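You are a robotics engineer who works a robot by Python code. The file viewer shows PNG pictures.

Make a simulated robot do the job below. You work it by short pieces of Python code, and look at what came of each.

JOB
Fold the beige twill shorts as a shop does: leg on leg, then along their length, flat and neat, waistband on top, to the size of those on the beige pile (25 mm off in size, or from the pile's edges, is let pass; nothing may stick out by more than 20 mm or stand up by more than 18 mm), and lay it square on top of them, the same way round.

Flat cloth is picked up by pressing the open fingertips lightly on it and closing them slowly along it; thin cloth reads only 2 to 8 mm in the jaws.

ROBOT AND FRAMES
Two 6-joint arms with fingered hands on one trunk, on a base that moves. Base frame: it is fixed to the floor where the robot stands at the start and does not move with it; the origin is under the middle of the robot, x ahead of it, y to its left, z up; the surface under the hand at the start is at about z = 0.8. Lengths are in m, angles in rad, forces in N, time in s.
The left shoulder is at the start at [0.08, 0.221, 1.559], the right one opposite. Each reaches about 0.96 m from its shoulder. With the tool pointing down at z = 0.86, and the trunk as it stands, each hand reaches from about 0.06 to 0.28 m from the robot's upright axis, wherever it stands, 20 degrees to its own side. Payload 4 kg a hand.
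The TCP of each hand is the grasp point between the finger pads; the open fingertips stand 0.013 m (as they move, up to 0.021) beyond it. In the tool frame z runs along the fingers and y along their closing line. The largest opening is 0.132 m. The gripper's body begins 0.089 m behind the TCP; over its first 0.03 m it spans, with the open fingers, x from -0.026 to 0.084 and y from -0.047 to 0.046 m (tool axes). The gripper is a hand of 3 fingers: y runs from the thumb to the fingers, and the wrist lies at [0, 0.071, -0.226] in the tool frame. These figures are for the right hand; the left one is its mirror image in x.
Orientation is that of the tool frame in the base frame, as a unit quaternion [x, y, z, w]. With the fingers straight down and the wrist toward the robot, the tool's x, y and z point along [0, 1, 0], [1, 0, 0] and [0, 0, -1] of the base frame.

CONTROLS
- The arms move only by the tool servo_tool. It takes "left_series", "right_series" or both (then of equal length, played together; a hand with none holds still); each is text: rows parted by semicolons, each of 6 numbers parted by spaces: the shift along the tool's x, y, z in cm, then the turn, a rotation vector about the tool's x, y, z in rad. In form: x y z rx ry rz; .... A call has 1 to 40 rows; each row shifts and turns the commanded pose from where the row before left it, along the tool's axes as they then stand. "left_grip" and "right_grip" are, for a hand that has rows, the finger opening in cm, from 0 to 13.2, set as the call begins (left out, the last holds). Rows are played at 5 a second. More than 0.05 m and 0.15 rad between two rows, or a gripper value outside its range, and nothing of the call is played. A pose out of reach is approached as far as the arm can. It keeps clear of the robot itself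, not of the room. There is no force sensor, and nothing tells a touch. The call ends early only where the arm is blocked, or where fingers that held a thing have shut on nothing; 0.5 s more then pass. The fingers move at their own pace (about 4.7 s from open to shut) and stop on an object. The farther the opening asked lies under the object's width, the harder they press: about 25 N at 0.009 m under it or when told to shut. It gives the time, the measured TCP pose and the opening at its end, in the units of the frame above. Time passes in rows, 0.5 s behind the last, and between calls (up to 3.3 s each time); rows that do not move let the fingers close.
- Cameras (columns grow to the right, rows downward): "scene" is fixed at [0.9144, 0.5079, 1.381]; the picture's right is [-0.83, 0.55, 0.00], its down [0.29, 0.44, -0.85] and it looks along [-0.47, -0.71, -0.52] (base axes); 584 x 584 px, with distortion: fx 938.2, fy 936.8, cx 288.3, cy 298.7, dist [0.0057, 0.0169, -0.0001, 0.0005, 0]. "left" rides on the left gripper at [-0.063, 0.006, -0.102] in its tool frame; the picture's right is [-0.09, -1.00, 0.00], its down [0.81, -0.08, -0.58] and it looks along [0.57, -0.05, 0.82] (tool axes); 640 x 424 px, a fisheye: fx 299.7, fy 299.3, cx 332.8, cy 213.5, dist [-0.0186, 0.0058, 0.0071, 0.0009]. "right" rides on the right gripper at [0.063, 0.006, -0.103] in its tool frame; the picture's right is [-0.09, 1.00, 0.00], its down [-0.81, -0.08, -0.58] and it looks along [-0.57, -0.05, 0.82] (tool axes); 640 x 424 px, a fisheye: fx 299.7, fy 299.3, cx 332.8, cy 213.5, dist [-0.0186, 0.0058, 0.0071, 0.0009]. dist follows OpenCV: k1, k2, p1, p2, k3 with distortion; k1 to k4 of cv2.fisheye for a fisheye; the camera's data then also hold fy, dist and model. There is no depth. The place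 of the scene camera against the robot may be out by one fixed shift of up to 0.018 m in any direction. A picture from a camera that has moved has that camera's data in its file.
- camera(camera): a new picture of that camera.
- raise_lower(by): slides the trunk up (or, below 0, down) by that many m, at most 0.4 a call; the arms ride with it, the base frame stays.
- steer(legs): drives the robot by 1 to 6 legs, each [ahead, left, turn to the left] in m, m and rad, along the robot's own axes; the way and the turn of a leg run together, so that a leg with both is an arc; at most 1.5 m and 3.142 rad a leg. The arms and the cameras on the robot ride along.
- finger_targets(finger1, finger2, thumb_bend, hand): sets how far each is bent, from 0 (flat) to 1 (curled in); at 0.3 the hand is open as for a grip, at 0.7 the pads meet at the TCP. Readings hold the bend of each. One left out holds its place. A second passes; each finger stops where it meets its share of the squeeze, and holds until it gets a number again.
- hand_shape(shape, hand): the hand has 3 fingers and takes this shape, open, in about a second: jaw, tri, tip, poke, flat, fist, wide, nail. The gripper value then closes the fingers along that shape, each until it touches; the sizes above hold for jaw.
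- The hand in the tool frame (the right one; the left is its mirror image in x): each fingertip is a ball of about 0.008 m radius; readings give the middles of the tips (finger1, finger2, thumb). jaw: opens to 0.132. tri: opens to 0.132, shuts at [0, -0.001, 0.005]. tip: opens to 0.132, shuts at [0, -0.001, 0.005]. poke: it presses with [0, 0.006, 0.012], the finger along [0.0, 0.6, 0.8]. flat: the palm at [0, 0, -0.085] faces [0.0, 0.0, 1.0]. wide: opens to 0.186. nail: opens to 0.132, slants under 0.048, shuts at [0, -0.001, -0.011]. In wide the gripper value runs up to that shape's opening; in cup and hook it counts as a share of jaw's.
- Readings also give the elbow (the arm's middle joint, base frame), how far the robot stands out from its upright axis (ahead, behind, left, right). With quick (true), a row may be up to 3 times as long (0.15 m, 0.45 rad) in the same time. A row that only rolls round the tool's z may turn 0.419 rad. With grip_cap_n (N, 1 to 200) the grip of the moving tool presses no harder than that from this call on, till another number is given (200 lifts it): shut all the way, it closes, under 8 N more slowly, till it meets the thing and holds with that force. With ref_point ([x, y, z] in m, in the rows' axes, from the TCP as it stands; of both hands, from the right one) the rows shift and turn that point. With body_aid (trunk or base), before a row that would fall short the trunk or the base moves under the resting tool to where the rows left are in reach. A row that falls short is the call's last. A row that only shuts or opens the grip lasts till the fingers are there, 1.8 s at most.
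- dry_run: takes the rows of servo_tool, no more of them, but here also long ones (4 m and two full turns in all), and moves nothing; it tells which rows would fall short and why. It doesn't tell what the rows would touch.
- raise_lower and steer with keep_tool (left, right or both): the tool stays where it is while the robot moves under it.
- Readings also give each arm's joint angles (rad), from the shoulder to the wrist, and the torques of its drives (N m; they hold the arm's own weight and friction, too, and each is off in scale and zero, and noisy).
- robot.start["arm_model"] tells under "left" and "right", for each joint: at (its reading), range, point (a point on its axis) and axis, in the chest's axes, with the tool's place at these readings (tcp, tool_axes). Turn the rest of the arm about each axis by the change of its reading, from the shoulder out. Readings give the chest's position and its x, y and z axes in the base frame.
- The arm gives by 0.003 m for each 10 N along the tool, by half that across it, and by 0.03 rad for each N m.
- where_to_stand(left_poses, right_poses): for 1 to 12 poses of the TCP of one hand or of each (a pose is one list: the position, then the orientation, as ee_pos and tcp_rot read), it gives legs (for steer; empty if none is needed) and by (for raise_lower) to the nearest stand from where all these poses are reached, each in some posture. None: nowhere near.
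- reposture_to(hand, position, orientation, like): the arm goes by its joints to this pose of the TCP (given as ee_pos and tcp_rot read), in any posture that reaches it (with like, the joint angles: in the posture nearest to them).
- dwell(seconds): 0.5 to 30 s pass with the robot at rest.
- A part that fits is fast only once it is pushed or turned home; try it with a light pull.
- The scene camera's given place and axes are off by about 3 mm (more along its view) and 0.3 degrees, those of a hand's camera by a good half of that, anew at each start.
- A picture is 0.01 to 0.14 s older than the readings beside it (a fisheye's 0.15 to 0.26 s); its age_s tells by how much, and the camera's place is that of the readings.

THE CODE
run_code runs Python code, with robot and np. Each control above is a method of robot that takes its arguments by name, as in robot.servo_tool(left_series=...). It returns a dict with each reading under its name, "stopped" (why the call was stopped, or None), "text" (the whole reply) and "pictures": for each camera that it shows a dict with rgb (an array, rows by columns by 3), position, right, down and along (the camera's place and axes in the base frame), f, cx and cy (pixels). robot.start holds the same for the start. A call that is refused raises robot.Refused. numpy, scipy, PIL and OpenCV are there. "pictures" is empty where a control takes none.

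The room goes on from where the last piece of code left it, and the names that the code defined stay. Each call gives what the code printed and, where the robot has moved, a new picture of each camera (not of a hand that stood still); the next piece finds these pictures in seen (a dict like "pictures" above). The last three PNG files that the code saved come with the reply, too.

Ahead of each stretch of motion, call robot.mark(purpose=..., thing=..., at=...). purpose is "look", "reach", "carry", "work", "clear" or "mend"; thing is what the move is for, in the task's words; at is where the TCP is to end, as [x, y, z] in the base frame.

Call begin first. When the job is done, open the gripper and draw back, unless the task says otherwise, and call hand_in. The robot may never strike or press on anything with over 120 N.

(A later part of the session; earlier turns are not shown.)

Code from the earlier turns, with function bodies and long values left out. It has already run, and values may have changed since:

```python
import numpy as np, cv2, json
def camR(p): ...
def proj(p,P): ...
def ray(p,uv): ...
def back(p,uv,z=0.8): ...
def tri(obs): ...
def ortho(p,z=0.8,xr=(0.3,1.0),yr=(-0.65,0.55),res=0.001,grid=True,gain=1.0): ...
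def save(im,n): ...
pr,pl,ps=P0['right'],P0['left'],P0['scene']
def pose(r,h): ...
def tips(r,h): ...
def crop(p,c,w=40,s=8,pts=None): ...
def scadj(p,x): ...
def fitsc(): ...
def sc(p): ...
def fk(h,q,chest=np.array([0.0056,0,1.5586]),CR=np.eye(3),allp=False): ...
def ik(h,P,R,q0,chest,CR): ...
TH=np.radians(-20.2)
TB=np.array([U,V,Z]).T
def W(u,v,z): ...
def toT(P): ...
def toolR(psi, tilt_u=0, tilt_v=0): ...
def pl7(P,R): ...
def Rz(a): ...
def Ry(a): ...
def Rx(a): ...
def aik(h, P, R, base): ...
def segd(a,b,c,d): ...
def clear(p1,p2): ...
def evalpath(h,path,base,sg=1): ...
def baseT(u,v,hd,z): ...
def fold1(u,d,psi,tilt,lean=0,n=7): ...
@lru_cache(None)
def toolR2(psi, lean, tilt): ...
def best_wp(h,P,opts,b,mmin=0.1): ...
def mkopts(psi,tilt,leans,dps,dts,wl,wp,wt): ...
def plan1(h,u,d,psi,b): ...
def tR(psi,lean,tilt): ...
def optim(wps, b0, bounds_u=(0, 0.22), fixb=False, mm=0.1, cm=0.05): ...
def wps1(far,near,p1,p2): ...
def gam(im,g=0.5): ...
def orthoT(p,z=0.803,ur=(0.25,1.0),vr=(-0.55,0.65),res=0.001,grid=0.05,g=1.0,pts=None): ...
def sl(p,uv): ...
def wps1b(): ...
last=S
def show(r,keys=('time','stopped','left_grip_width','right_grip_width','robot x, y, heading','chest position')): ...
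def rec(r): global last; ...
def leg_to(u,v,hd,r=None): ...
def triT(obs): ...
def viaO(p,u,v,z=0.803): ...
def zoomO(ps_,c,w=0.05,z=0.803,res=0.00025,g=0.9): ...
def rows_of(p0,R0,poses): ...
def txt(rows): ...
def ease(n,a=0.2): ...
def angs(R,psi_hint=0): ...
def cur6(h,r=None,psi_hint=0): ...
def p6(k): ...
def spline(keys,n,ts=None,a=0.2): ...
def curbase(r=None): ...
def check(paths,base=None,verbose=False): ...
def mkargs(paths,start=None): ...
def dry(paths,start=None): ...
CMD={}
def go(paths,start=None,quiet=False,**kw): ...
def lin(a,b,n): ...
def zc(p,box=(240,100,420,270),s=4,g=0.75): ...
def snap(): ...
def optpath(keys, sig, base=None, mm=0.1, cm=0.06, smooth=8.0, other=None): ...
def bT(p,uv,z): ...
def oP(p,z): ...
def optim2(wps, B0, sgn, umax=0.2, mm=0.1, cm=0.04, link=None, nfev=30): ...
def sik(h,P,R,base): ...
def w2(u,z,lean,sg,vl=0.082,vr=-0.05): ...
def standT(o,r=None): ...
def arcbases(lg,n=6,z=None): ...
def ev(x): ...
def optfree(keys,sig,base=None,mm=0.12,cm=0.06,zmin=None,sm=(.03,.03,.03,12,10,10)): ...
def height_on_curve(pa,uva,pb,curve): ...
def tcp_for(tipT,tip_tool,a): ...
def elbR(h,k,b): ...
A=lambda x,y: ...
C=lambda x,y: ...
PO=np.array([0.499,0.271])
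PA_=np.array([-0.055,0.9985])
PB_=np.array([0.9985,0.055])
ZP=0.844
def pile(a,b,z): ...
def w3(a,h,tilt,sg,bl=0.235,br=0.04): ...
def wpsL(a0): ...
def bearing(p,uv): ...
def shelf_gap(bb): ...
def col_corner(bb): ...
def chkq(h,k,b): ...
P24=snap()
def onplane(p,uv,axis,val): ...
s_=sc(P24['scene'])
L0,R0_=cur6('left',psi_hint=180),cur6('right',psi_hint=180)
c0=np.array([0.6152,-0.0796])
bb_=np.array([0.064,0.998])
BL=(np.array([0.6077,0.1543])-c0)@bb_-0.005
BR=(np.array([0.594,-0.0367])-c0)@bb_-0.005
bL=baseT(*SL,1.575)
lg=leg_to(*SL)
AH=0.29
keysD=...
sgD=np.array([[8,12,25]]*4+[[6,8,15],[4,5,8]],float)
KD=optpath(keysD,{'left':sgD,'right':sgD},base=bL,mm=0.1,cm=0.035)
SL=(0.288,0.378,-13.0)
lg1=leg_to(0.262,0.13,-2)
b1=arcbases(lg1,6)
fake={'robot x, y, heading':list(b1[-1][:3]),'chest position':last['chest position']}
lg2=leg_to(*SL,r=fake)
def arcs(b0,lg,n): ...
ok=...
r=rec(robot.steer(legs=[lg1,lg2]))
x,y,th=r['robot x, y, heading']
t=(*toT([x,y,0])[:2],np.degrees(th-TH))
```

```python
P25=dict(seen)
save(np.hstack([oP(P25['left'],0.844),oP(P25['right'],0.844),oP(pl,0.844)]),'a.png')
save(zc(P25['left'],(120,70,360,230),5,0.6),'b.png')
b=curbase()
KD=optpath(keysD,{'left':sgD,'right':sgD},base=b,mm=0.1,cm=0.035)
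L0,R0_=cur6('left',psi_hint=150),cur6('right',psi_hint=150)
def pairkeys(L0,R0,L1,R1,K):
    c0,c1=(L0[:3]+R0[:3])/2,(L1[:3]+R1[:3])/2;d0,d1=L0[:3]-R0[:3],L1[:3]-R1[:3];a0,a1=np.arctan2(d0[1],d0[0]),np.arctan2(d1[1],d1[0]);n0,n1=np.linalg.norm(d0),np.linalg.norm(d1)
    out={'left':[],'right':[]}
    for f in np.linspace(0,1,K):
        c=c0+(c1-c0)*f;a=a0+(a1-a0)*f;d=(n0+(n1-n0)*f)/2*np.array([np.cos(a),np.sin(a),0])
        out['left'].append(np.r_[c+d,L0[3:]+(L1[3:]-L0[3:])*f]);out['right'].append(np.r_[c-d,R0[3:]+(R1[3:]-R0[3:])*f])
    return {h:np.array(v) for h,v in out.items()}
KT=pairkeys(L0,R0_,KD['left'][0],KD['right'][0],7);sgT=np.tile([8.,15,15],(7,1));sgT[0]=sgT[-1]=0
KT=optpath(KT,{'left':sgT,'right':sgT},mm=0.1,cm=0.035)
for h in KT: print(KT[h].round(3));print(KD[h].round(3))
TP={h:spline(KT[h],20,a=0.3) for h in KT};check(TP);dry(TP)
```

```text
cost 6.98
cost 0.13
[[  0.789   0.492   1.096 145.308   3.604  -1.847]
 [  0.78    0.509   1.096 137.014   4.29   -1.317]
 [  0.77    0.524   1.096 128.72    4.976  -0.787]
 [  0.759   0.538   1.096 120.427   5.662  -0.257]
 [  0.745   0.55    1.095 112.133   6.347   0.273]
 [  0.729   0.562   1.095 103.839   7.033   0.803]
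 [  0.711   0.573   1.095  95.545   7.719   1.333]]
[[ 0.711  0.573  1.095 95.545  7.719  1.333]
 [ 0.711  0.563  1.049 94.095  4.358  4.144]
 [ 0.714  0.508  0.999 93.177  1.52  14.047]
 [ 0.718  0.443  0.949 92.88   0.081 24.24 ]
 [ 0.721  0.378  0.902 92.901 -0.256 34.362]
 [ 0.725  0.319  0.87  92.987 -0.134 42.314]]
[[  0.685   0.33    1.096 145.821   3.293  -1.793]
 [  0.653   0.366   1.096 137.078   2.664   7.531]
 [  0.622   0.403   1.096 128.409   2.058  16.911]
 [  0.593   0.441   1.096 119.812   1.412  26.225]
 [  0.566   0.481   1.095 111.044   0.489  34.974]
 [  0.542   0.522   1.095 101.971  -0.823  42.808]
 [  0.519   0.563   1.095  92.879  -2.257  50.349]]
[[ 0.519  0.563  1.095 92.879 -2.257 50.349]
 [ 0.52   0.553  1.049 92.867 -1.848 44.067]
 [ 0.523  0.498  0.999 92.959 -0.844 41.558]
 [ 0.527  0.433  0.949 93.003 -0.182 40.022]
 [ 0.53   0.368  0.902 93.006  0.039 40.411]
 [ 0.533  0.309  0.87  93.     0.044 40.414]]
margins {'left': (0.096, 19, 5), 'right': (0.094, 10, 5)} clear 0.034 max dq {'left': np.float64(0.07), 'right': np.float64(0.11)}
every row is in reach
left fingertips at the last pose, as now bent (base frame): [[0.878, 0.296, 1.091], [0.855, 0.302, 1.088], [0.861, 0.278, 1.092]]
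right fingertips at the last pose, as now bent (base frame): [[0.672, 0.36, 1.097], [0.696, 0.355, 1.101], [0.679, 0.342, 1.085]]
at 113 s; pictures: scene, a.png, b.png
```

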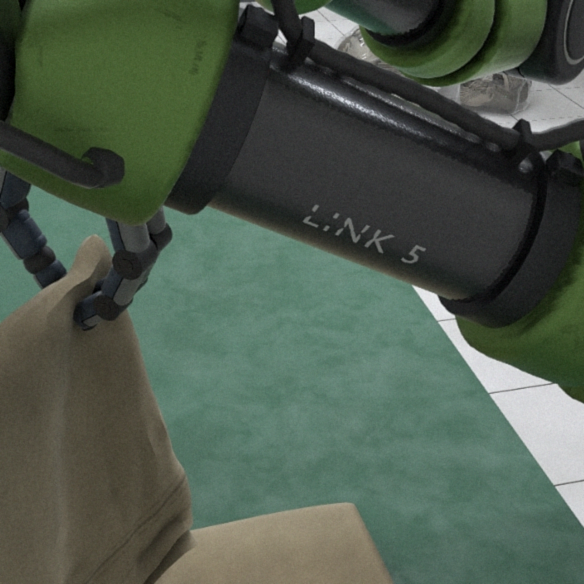

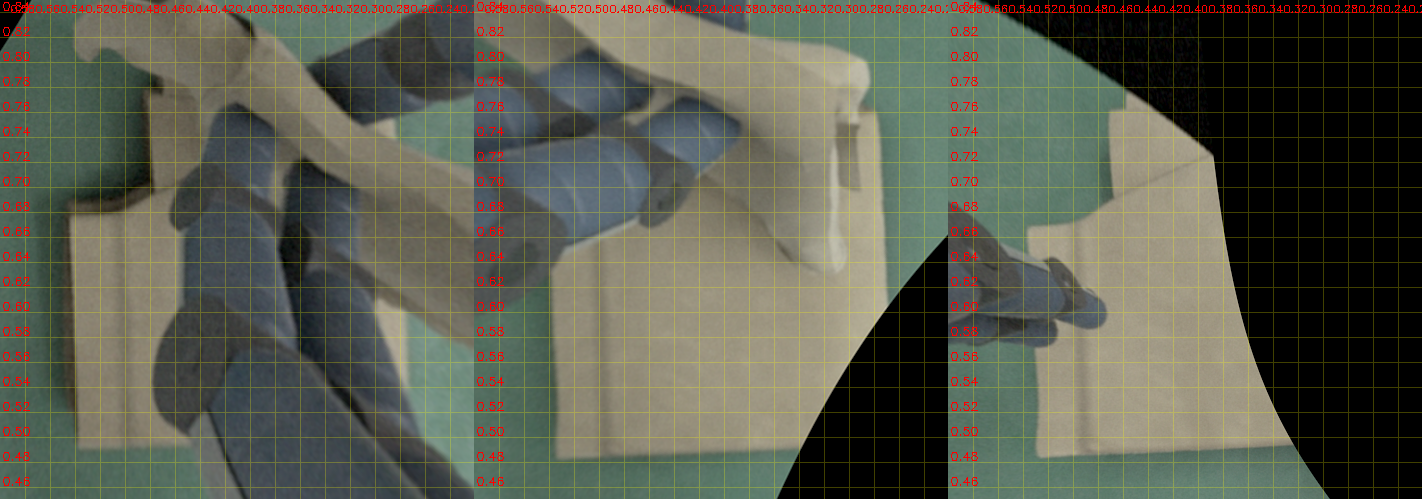

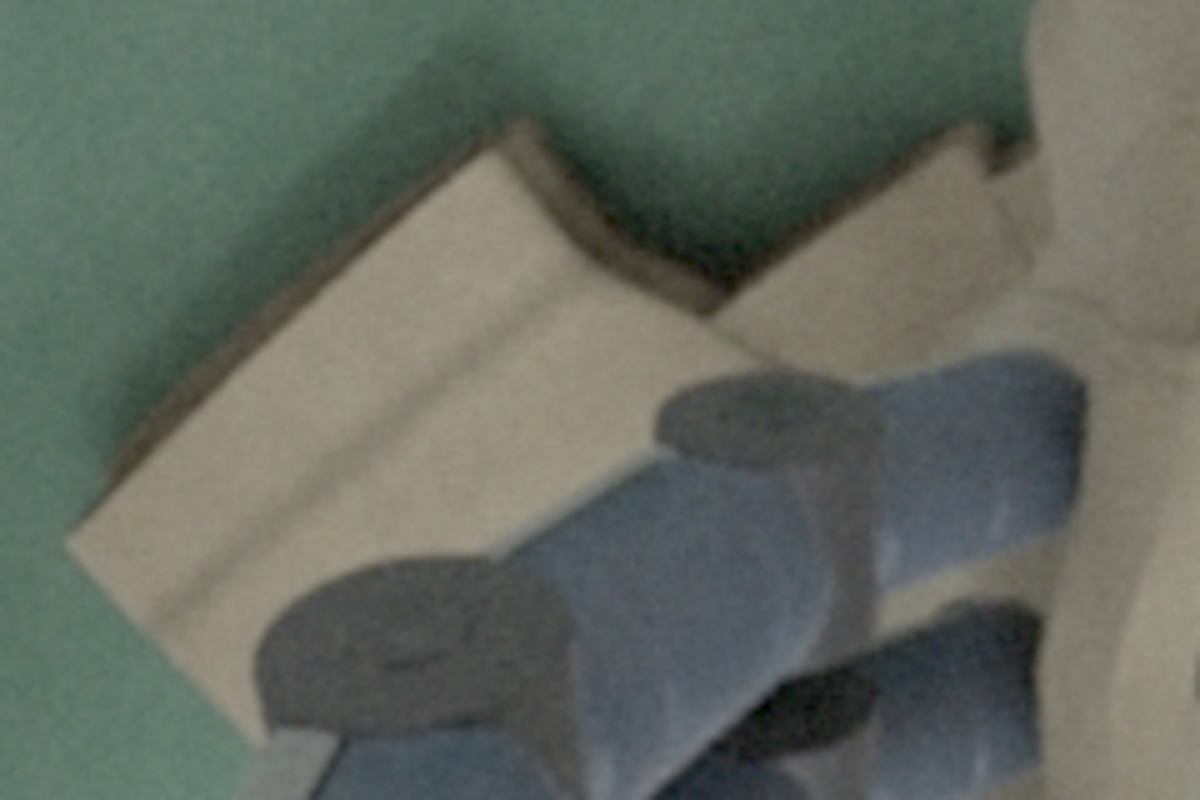

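```python
Bq=lambda x,y:(P25['left'],(120+x/5-.4,70+y/5-.4))
def fromO(p,u,v,z): return (p,proj(p,W(u,v,z)))
print('near waist',triT([Bq(68,542),(pl,(562/2-.25,471/2-.25)),fromO(P25['right'],0.4835,0.534,0.844)]))
print('far waist',triT([Bq(497,150),(pl,(20+413/5-.4,865/5-.4))]))
print('hem',triT([Bq(965,138),(pl,(20+97/5-.4,427/5-.4))]))
go(TP)
```

```text
near waist (array([0.4818, 0.5373, 0.8339]), array([0.0018, 0.002 , 0.0036]))
far waist (array([0.6749, 0.5433, 0.8358]), array([0.0005, 0.0005]))
hem (array([0.7743, 0.4788, 0.8328]), array([0.0013, 0.0013]))
left err [-0.0002  0.0008 -0.0006  0.2264 -0.1049 -0.1641]
right err [ 0.0003  0.0002  0.0002  0.2552 -0.0369 -0.1694]
{'time': 117.8, 'stopped': None, 'left_grip_width': 0.0046, 'right_grip_width': 0.0125, 'robot x, y, heading': [0.3958, 0.2516, -0.576], 'chest position': [0.3971, 0.2533, 1.5745]}
  left T [0.7104 0.5739 1.0944] y [-0.1   0.99  0.01] z [ 0.13  0.02 -0.99] q [ 0.48 -0.24  0.    2.27  0.75 -1.91  1.67] tq [-1.54, 5.23, -1.86, 5.75, 0.56, 0.24, -0.04]
     tipsT [[0.7221, 0.581, 1.0896], [0.6992, 0.5776, 1.0865], [0.712, 0.5582, 1.091]] bend [0.71, 0.71, 0.65]
  right T [0.5197 0.5628 1.0952] y [-0.05  0.64  0.77] z [-0.04  0.77 -0.64] q [-1.17 -0.02  0.    1.98  0.1  -1.81 -0.66] tq [1.77, 7.7, -0.29, 5.62, 0.64, 0.45, 0.07]
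     tipsT [[0.5075, 0.5708, 1.0969], [0.5303, 0.573, 1.1005], [0.5204, 0.5556, 1.0842]] bend [0.7, 0.69, 0.65]
at 118 s; pictures: scene, right, left
```

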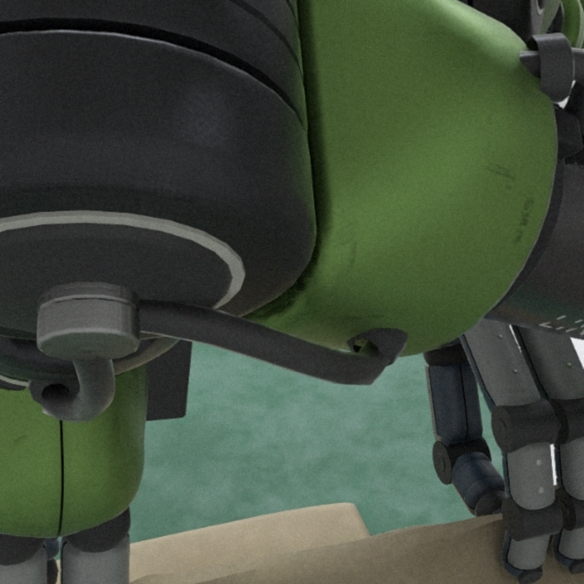

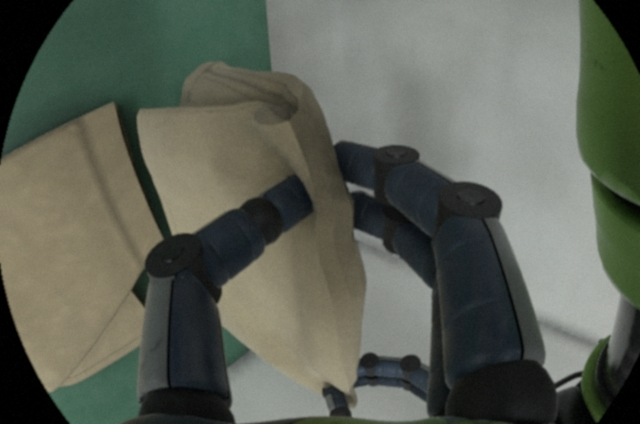

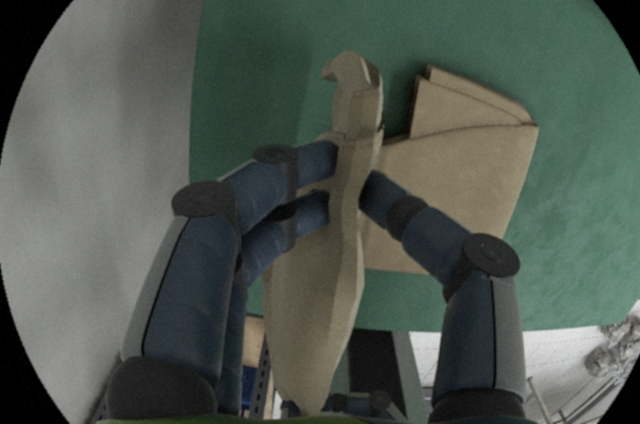

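```python
P26=dict(seen)
az=((0.29,1.095,10),(0.292,1.052,12),(0.26,1.026,16),(0.215,1.0,22),(0.155,0.955,29),(0.10,0.908,36),(0.05,0.874,41))
keysD={h:np.array([np.r_[pile(a,bv,z),93,0,t] for a,z,t in az]) for h,bv in(('left',BL),('right',BR))}
st=dict(CMD)
for h in st: keysD[h][0]=st[h]
sgD=np.array([[0,0,0]]+[[8,12,25]]*4+[[6,8,15],[4,5,8]],float)
KD=optpath(keysD,{'left':sgD,'right':sgD},mm=0.1,cm=0.035)
for h in KD: print(KD[h].round(3))
ts=np.r_[0,np.cumsum(np.linalg.norm(np.diff(KD['left'][:,:3],axis=0),axis=1))];ts/=ts[-1]
DP={h:spline(KD[h],26,ts=ts,a=0.15) for h in KD};check(DP);d=robot.dry_run(**mkargs(DP,st))['text'];print(d[:300])
if d.startswith('every row'): go({h:DP[h][:15] for h in DP},start=st)
```

```text
cost 23.28
[[ 0.711  0.573  1.095 95.545  7.719  1.333]
 [ 0.711  0.575  1.052 92.673  2.87   2.028]
 [ 0.712  0.543  1.026 92.692  2.963  4.972]
 [ 0.715  0.498  1.    92.873  2.018 13.699]
 [ 0.718  0.438  0.955 93.013  1.092 24.213]
 [ 0.721  0.383  0.908 93.049  0.427 34.341]
 [ 0.724  0.333  0.874 93.016 -0.068 41.765]]
[[ 0.519  0.563  1.095 92.879 -2.257 50.349]
 [ 0.519  0.565  1.052 92.282 -6.01  39.959]
 [ 0.521  0.533  1.026 92.465 -6.244 49.45 ]
 [ 0.524  0.488  1.    92.725 -4.244 49.573]
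 [ 0.527  0.428  0.955 92.861 -2.237 46.576]
 [ 0.53   0.373  0.908 92.937 -0.8   43.334]
 [ 0.533  0.323  0.874 93.005  0.193 39.435]]
margins {'left': (0.081, 2, 5), 'right': (0.092, 3, 5)} clear 0.014 max dq {'left': np.float64(0.1), 'right': np.float64(0.11)}
every row is in reach
left fingertips at the last pose, as now bent (base frame): [[0.809, 0.068, 0.874], [0.786, 0.074, 0.873], [0.792, 0.054, 0.861]]
right fingertips at the last pose, as now bent (base frame): [[0.603, 0.131, 0.874], [0.626, 0.126, 0.878], [0.609, 0.11, 0.865]]
left err [ 0.0004 -0.0008  0.0003  0.1578 -0.1211 -0.1554]
right err [-0.0004 -0.0005  0.0008  0.34   -0.0061  0.2453]
{'time': 121.6, 'stopped': None, 'left_grip_width': 0.0046, 'right_grip_width': 0.0125, 'robot x, y, heading': [0.3958, 0.2516, -0.576], 'chest position': [0.3966, 0.2524, 1.5746]}
  left T [0.7181 0.4444 0.9608] y [-0.06  0.92  0.39] z [ 0.02  0.39 -0.92] q [-0.24 -0.13  0.    1.81  0.24 -1.5   2.08] tq [-0.64, 7.56, -1.08, 6.6, 0.07, 0.2, 0.09]
     tipsT [[0.7295, 0.4529, 0.9575], [0.7062, 0.4524, 0.9574], [0.7188, 0.4324, 0.9523]] bend [0.7, 0.71, 0.65]
  right T [0.5261 0.4342 0.9613] y [-0.06  0.68  0.73] z [-0.04  0.73 -0.68] q [-0.9  -0.26  0.    1.84  0.1  -1.49 -0.97] tq [1.53, 2.66, -0.82, 4.62, 0.32, 0.01, 0.09]
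     tipsT [[0.5138, 0.4422, 0.9626], [0.5367, 0.4447, 0.9661], [0.5268, 0.4264, 0.9507]] bend [0.7, 0.69, 0.65]
at 122 s; pictures: scene, right, left
```

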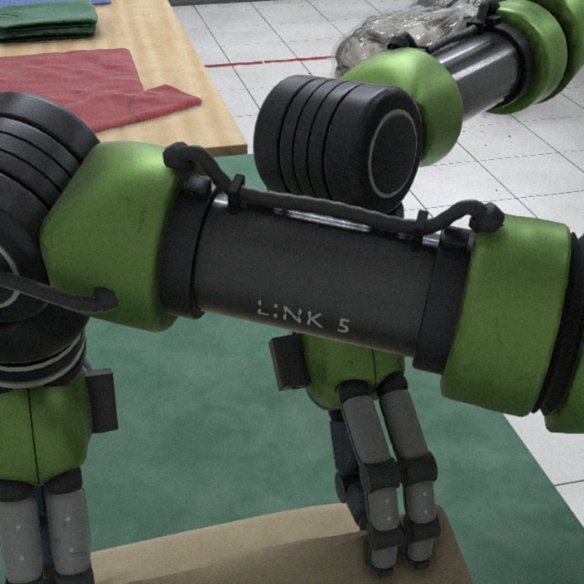

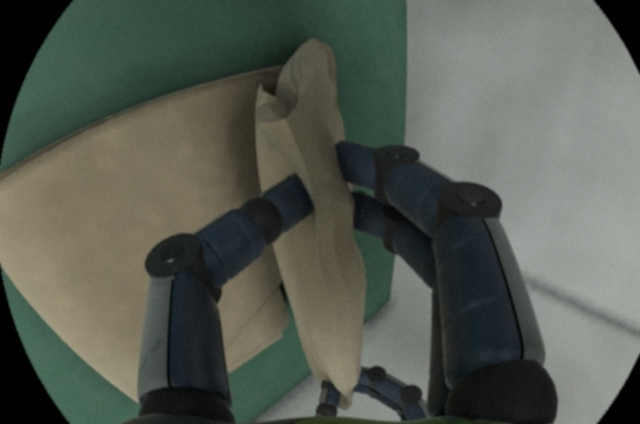

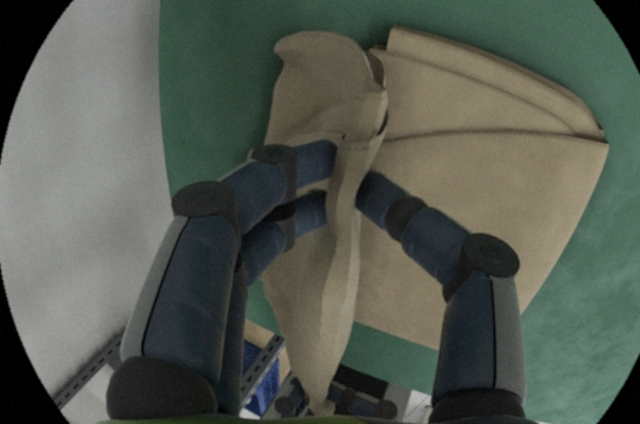

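```python
P27=dict(seen)
save(np.hstack([zc(P27['left'],(220,10,430,330),3,0.6),zc(P27['right'],(200,20,410,340),3,0.6)]),'a.png')
save(np.hstack([orthoT(P27[c],z=0.84,vr=(0.22,0.64),ur=(0.44,0.86),res=0.0007,grid=0.02,g=0.7) for c in('left','right')]),'b.png')
```

```text
at 122 s; pictures: a.png, b.png
```

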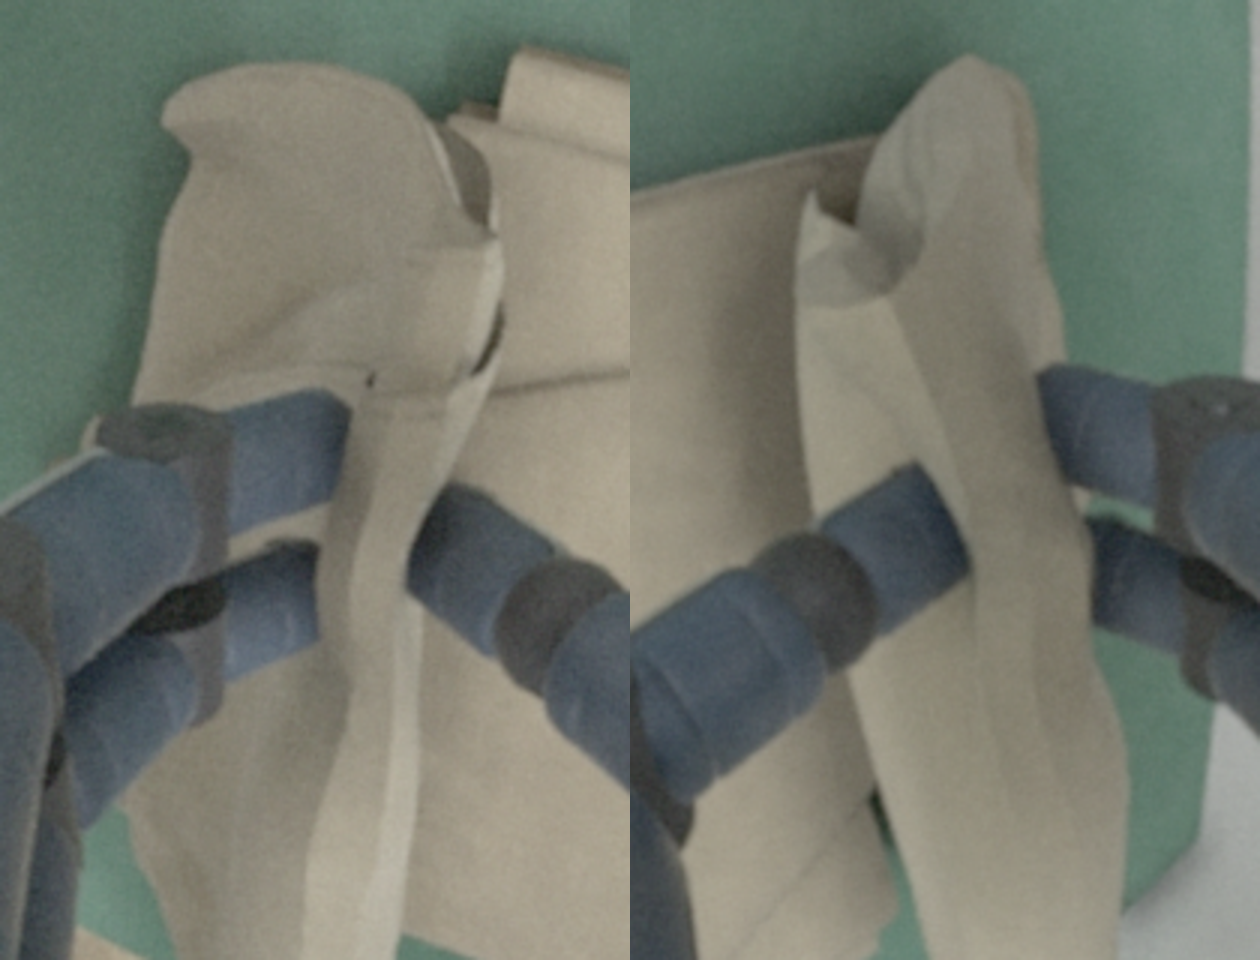

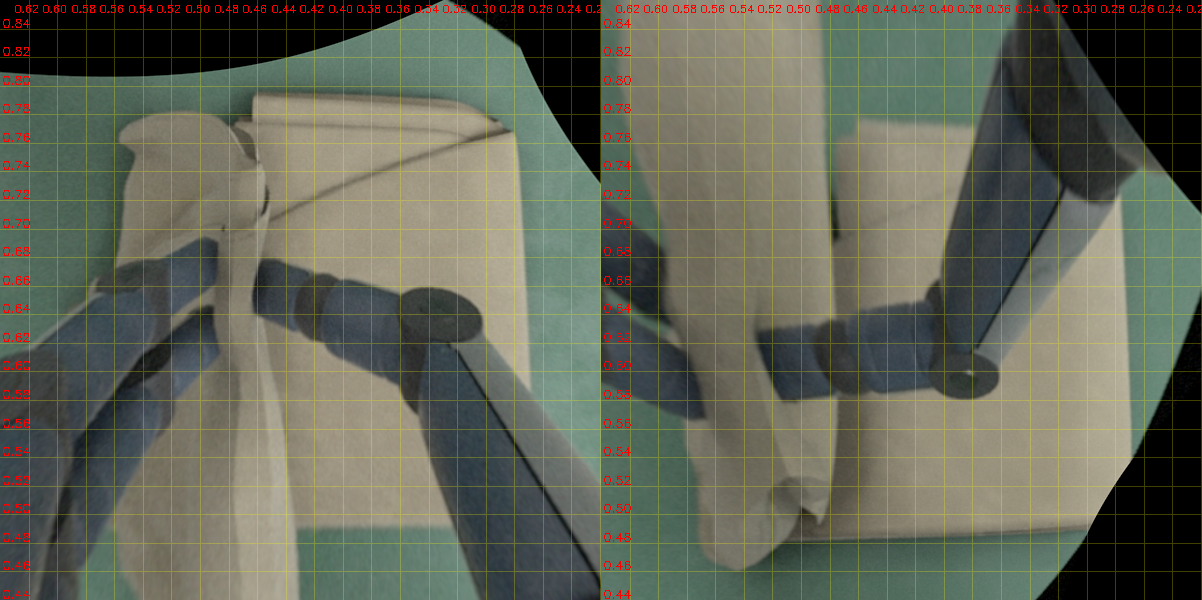

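```python
go({h:DP[h][15:] for h in DP},start=dict(CMD))
P28=snap()
save(np.hstack([orthoT(P28[c],z=0.845,vr=(0.22,0.64),ur=(0.44,0.86),res=0.0007,grid=0.02,g=0.7) for c in('left','right')]),'b.png')
save(np.hstack([zc(P28['left'],(150,0,480,330),2,0.6),zc(P28['right'],(150,0,480,330),2,0.6)]),'a.png')
```

```text
left err [ 0.0002 -0.0004  0.0001 -0.0685  0.0111 -0.042 ]
right err [-0.     -0.0008  0.0009  0.097   0.1589  0.0072]
{'time': 124.1, 'stopped': None, 'left_grip_width': 0.0043, 'right_grip_width': 0.0125, 'robot x, y, heading': [0.3958, 0.2516, -0.576], 'chest position': [0.3964, 0.2514, 1.5746]}
  left T [0.724  0.3331 0.8741] y [-0.05  0.75  0.66] z [-0.    0.67 -0.75] q [-0.6   0.28  0.    1.   -0.05 -1.28  2.45] tq [-1.43, 15.85, -1.15, 5.03, -0.12, 0.02, 0.25]
     tipsT [[0.7353, 0.3423, 0.8736], [0.712, 0.3416, 0.8737], [0.7246, 0.3245, 0.8621]] bend [0.7, 0.7, 0.65]
  right T [0.5326 0.3221 0.8749] y [-0.05  0.77  0.63] z [ 0.01  0.64 -0.77] q [-0.64 -0.34  0.    1.69 -0.02 -1.31 -1.19] tq [1.48, -0.75, -0.69, 4.63, -0.12, 0.08, 0.11]
     tipsT [[0.5206, 0.3307, 0.8747], [0.5434, 0.3328, 0.8786], [0.5333, 0.313, 0.8654]] bend [0.7, 0.7, 0.65]
at 124 s; pictures: scene, right, left, b.png, a.png
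```

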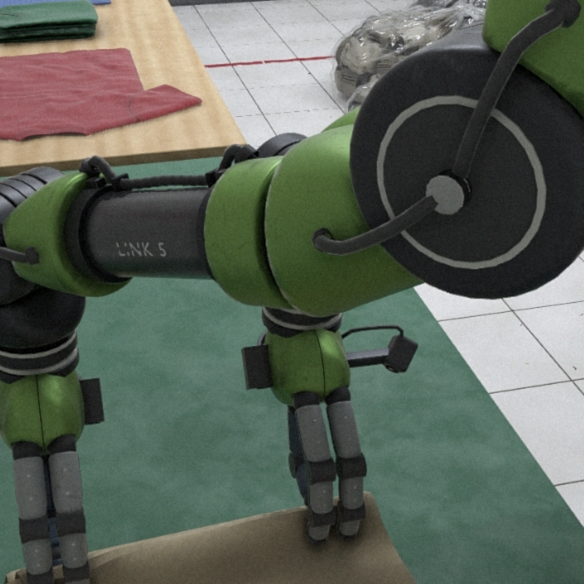

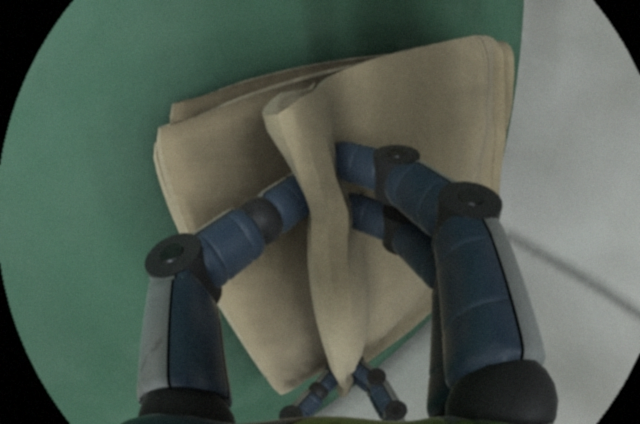

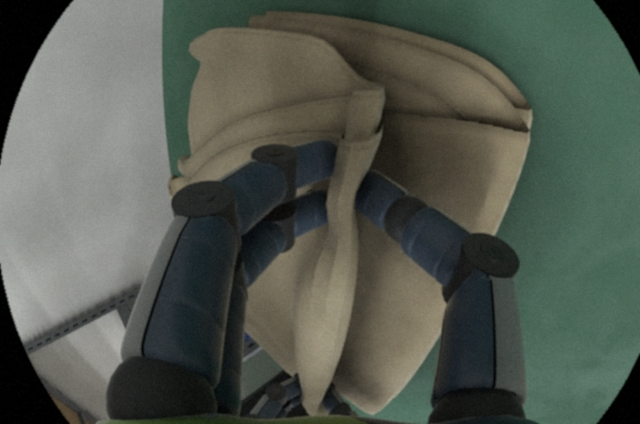

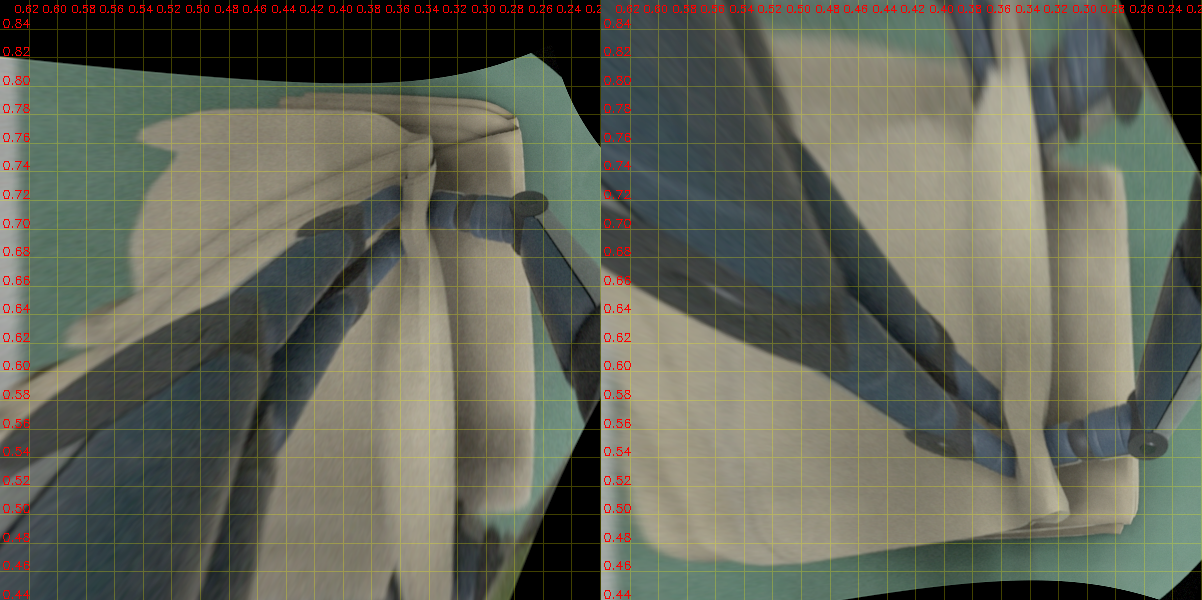

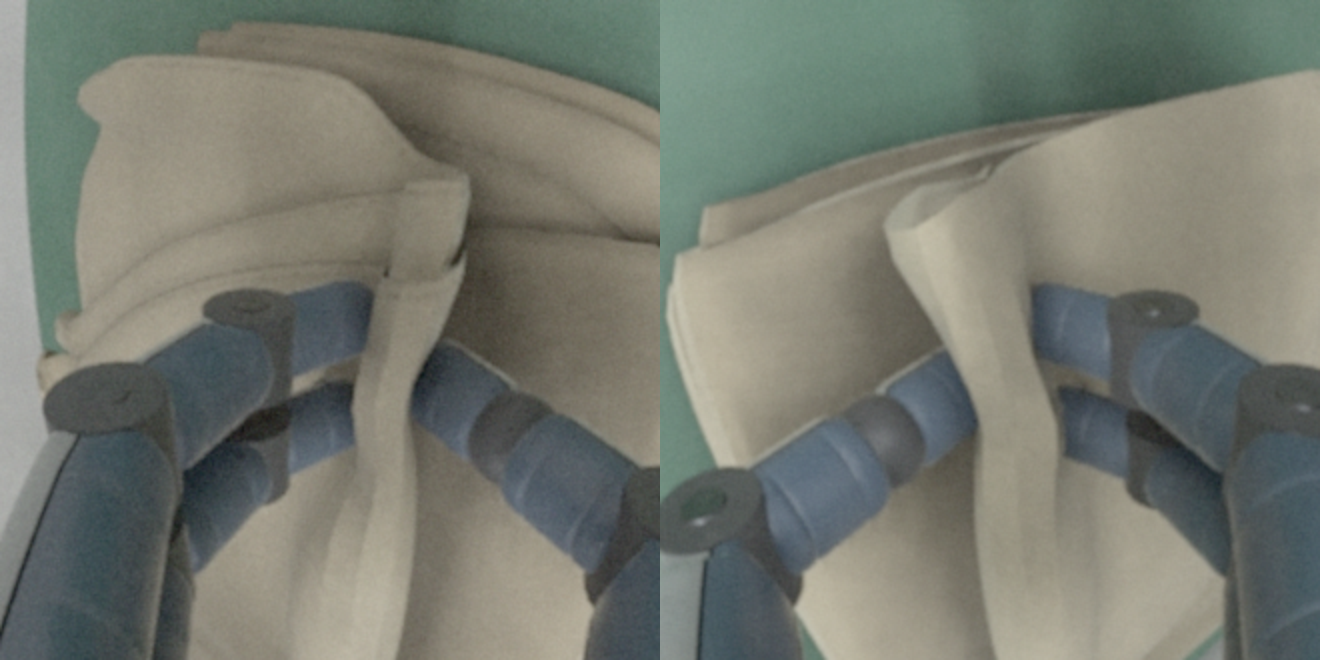

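```python
st=dict(CMD)
eL=np.r_[pile(0.007,BL-0.003,0.868),94,0,44];eR=np.r_[pile(0.002,BR-0.003,0.868),94,0,44]
paths={'left':spline([st['left'],eL],8,a=0.3),'right':spline([st['right'],eR],8,a=0.3)}
check(paths);d=robot.dry_run(**mkargs(paths,st))['text'];print(d[:200])
if d.startswith('every row'):
    go(paths,start=st);P29=snap()
    save(np.hstack([orthoT(P29[c],z=0.85,vr=(0.2,0.62),ur=(0.44,0.86),res=0.0007,grid=0.02,g=0.7) for c in('left','right')]),'b.png')
```

```text
margins {'left': (0.078, 7, 7), 'right': (0.347, 7, 8)} clear 0.046 max dq {'left': np.float64(0.05), 'right': np.float64(0.05)}
every row is in reach
left fingertips at the last pose, as now bent (base frame): [[0.793, 0.027, 0.869], [0.771, 0.035, 0.868], [0.778, 0.014, 0.856]]
right fingertips at the last pose, as now bent (
left err [ 0.0004 -0.001   0.0003 -0.0981 -0.1373 -0.0683]
right err [-0.0006 -0.0006  0.0006  0.1962 -0.0144 -0.0118]
{'time': 126.4, 'stopped': None, 'left_grip_width': 0.0043, 'right_grip_width': 0.0125, 'robot x, y, heading': [0.3958, 0.2516, -0.576], 'chest position': [0.3963, 0.2512, 1.5746]}
  left T [0.7236 0.2894 0.8683] y [-0.07  0.72  0.69] z [-0.    0.69 -0.72] q [-0.67  0.44  0.    0.71 -0.08 -1.18  2.56] tq [-0.95, 17.37, -1.46, 5.58, -0.29, -0.05, 0.09]
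     tipsT [[0.7347, 0.2987, 0.8682], [0.7114, 0.2977, 0.8681], [0.7244, 0.2812, 0.856]] bend [0.7, 0.7, 0.65]
  right T [0.5317 0.2743 0.8686] y [-0.07  0.72  0.69] z [-0.    0.69 -0.72] q [-0.36 -0.38  0.    1.66  0.07 -1.23 -1.52] tq [2.61, -0.86, -0.49, 4.46, -0.1, -0.13, -0.02]
     tipsT [[0.5195, 0.2826, 0.869], [0.5422, 0.2848, 0.8732], [0.5327, 0.2659, 0.8584]] bend [0.7, 0.7, 0.65]
at 126 s; pictures: scene, right, left, b.png
```

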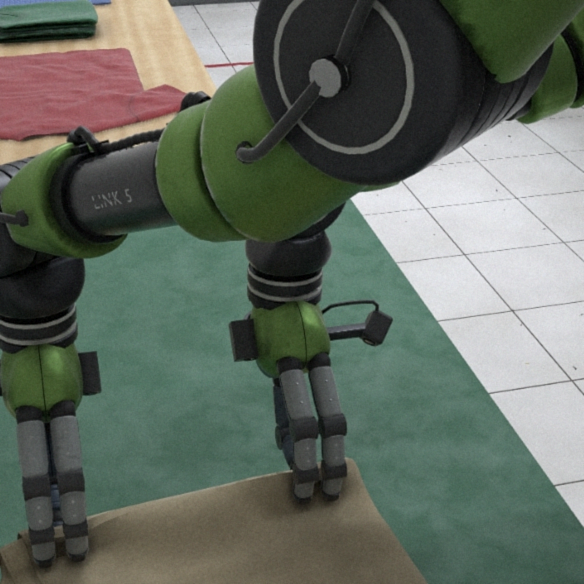

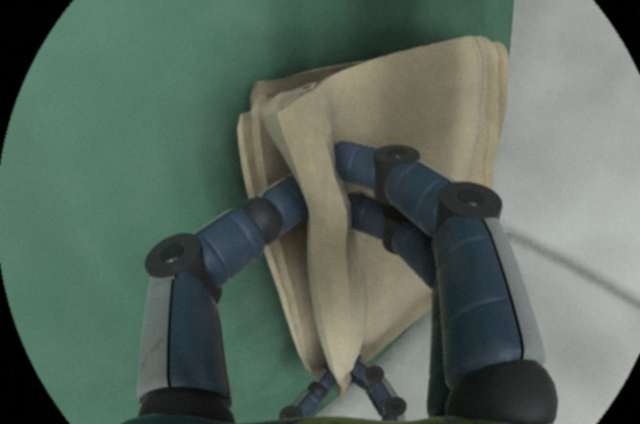

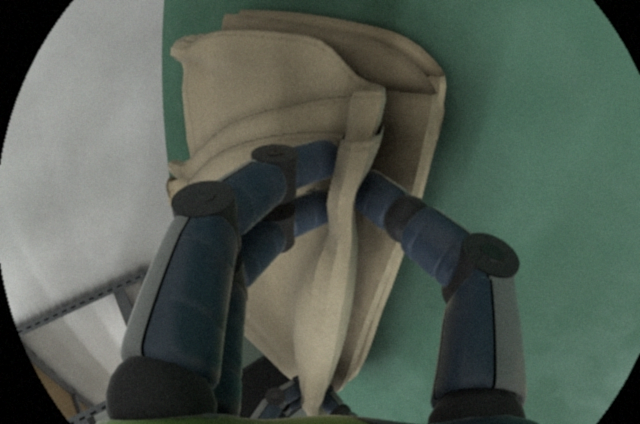

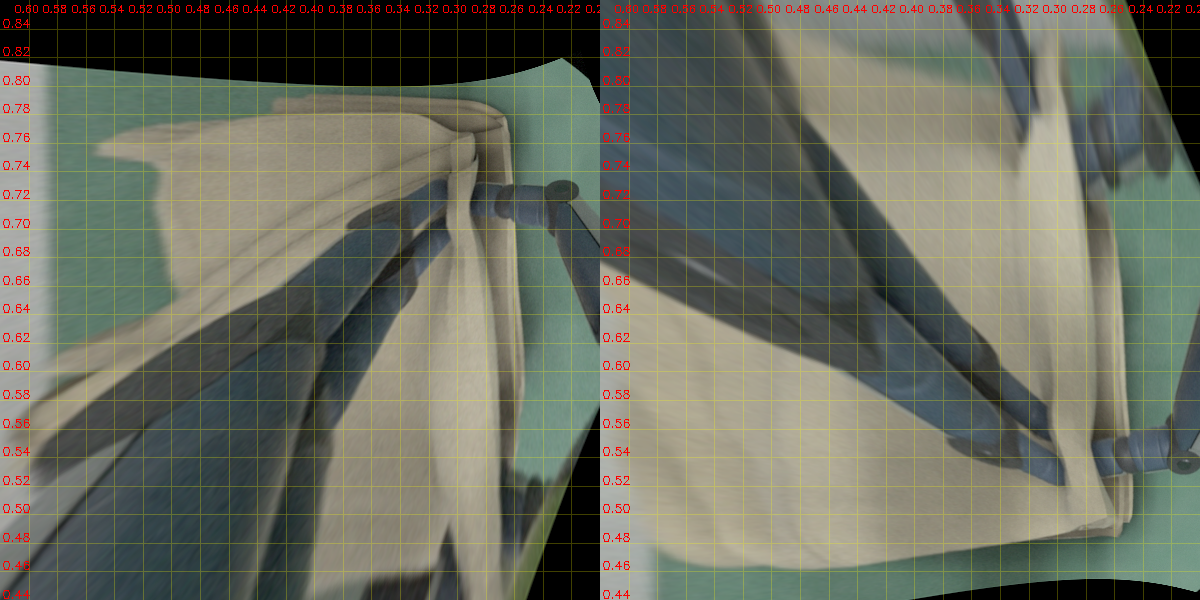

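```python
robot.mark(purpose='clear',thing='folded beige twill shorts',at=W(*pile(0.15,0.25,0.985)).round(3).tolist())
st=dict(CMD)
KL=np.array([st['left'],st['left']+[0,-0.002,0.002,0,0,-1],st['left']+[0,-0.007,0.006,0,0,-3],st['left']+[0,-0.036,0.028,0,0,-12],st['left']+[0.005,-0.035,0.075,0,0,-20],np.r_[pile(0.05,0.245,0.975),94,0,18],np.r_[pile(0.14,0.255,0.99),94,0,12]])
KR=np.array([st['right'],st['right']+[0,-0.002,0.002,0,0,-1],st['right']+[0,-0.007,0.006,0,0,-3],st['right']+[0,-0.036,0.028,0,0,-10],st['right']+[0,-0.035,0.075,-4,0,-14],np.r_[pile(0.05,0.025,0.975),85,3,28],np.r_[pile(0.13,0.02,0.99),80,5,28]])
ts=[0,.1,.2,.4,.57,.8,1]
paths={'left':spline(KL,22,ts=ts,a=0.05),'right':spline(KR,22,ts=ts,a=0.05)}
check(paths);d=robot.dry_run(**mkargs(paths,st))['text'];print(d[:300])
PB3=np.array([[PB_[0],PA_[0],0],[PB_[1],PA_[1],0],[0,0,1]])
def toP(X): return (np.asarray(X)-np.r_[PO,0])@PB3   # -> (b,a,z)
PILE=np.array([[0,0],[0,0.267],[0.191,0.262],[0.187,0.225],[0.21,0.192],[0.286,0.192],[0.283,0.04],[0.271,0.0],[0,0]])
def orthoP(p,z=0.85,br=(-0.07,0.35),ar=(-0.06,0.33),res=0.0006,g=0.7,outline=True):
    bs=np.arange(br[1],br[0],-res);as_=np.arange(ar[1],ar[0],-res);B_,A_=np.meshgrid(bs,as_,indexing='ij')
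    X=(np.stack([B_,A_,np.full_like(A_,z)],-1)@PB3.T+np.r_[PO,0])@TB.T;uv=proj(p,X).astype(np.float32)
    im=gam(cv2.remap(p['rgb'],uv[...,0],uv[...,1],cv2.INTER_CUBIC),g);o=im.copy()
    px=lambda b,a:(int(round((ar[1]-a)/res)),int(round((br[1]-b)/res)))
    for t in np.arange(-0.06,0.36,0.02): cv2.line(o,px(t,-1),px(t,1),(255,255,0),1);cv2.line(o,px(-1,t),px(1,t),(255,255,0),1)
    im=cv2.addWeighted(o,0.15,im,0.85,0)
    for t in np.arange(-0.04,0.36,0.04): cv2.putText(im,f'{t*100:.0f}',(2,px(t,0)[1]-2),0,0.4,(255,0,0),1);cv2.putText(im,f'{t*100:.0f}',(px(0,t)[0]-6,12),0,0.4,(255,0,0),1)
    if outline: cv2.polylines(im,[np.array([px(*q) for q in PILE])],False,(255,0,255),1)
    return im
if d.startswith('every row'):
    go(paths,start=st,left_grip=3.4,right_grip=3.4);P30=snap()
    save(np.hstack([orthoP(P30[c],z=0.855) for c in('left','right')]),'b.png')
```

```text
margins {'left': (0.084, 0, 7), 'right': (0.091, 21, 5)} clear 0.061 max dq {'left': np.float64(0.1), 'right': np.float64(0.12)}
every row is in reach
left fingertips at the last pose, as now bent (base frame): [[0.861, 0.145, 0.986], [0.837, 0.152, 0.986], [0.843, 0.128, 0.984]]
right fingertips at the last pose, as now bent (base frame): [[0.613, 0.215, 0.989], [0.635, 0.204, 0.992], [0.613, 0.192, 0.983]]
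left err [ 0.0002  0.0002  0.0004 -0.097   0.1139  0.1201]
right err [-0.0005  0.0006  0.     -0.0226  0.0374  0.1185]
{'time': 132.1, 'stopped': None, 'left_grip_width': 0.0356, 'right_grip_width': 0.0337, 'robot x, y, heading': [0.3958, 0.2516, -0.576], 'chest position': [0.3966, 0.2523, 1.5746]}
  left T [0.7461 0.425  0.9904] y [-0.07  0.98  0.21] z [ 0.    0.21 -0.98] q [-0.14 -0.08  0.    1.84  0.43 -1.54  2.03] tq [-1.0, 7.93, -1.46, 6.34, 0.22, -0.19, 0.32]
     tipsT [[0.7563, 0.4511, 0.991], [0.7335, 0.4501, 0.9902], [0.7471, 0.4009, 0.9808]] bend [0.6, 0.6, 0.59]
  right T [0.5114 0.4025 0.99  ] y [0.17 0.86 0.48] z [ 0.09  0.47 -0.88] q [-1.08 -0.25  0.    1.99 -0.1  -1.92 -0.55] tq [1.93, 3.14, -0.5, 5.02, -0.03, 0.14, 0.18]
     tipsT [[0.504, 0.4288, 0.9961], [0.5281, 0.4242, 0.9973], [0.5065, 0.3826, 0.974]] bend [0.59, 0.59, 0.6]
at 132 s; pictures: scene, right, left, b.png
```

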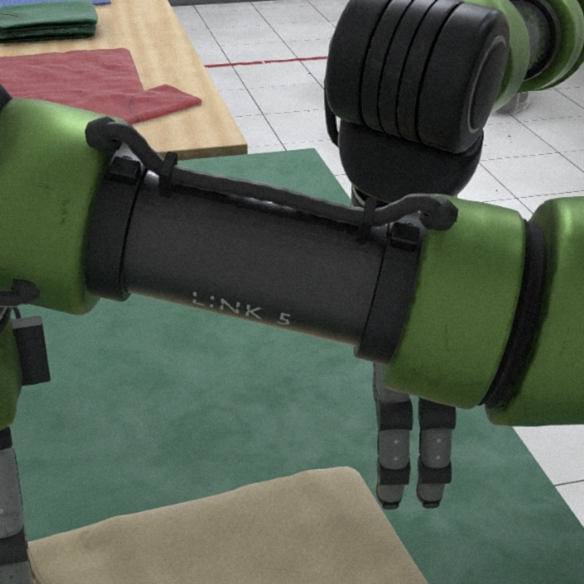

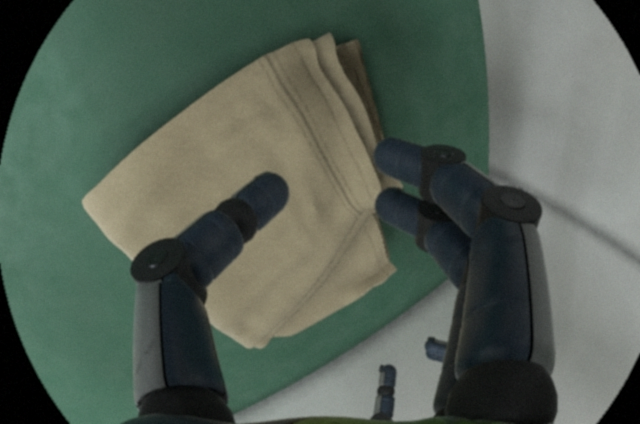

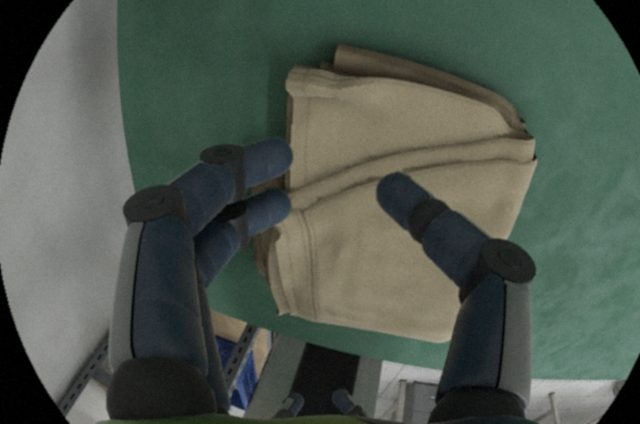

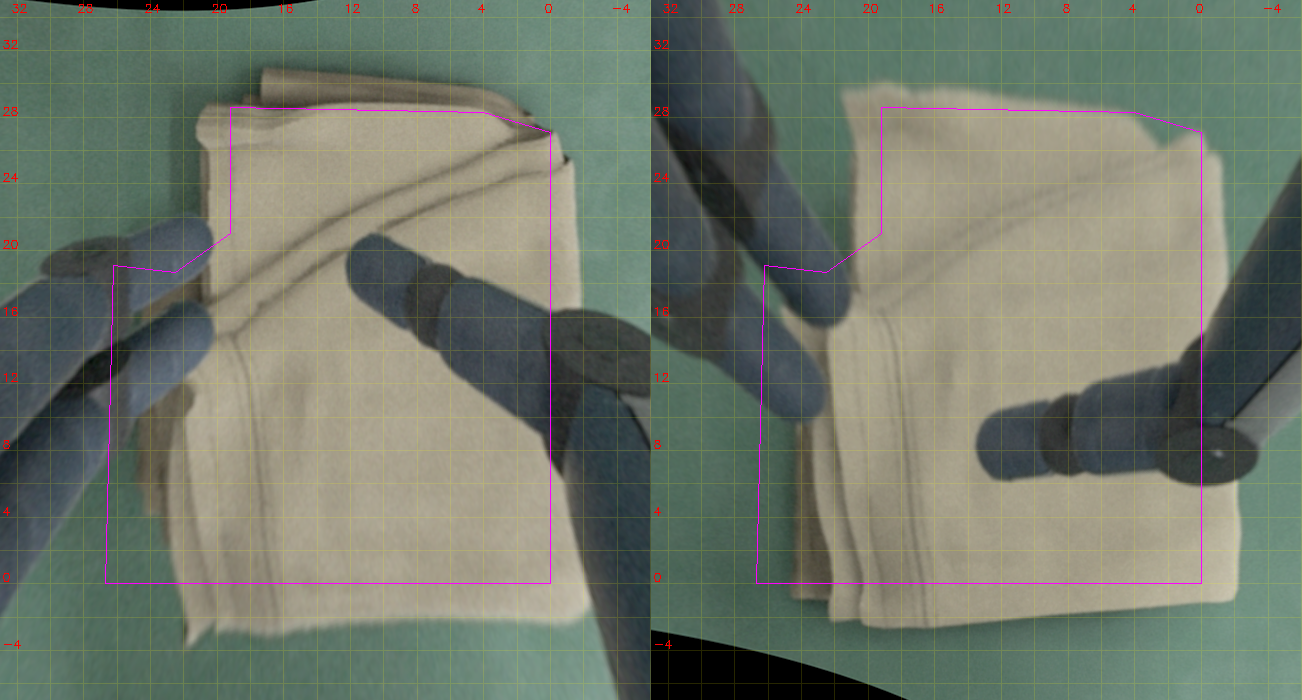

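```python
save(zc(P30['left'],(230,30,550,350),4,0.65),'a.png')
save(zc(P30['right'],(200,20,440,360),4,0.7),'b.png')
print(toP(toT(P30['left']['position'])),toP(toT(P30['right']['position'])))
```

```text
[0.3162042  0.12590241 1.0927    ] [-0.05215643  0.10499681  1.0838    ]
at 132 s; pictures: a.png, b.png
```

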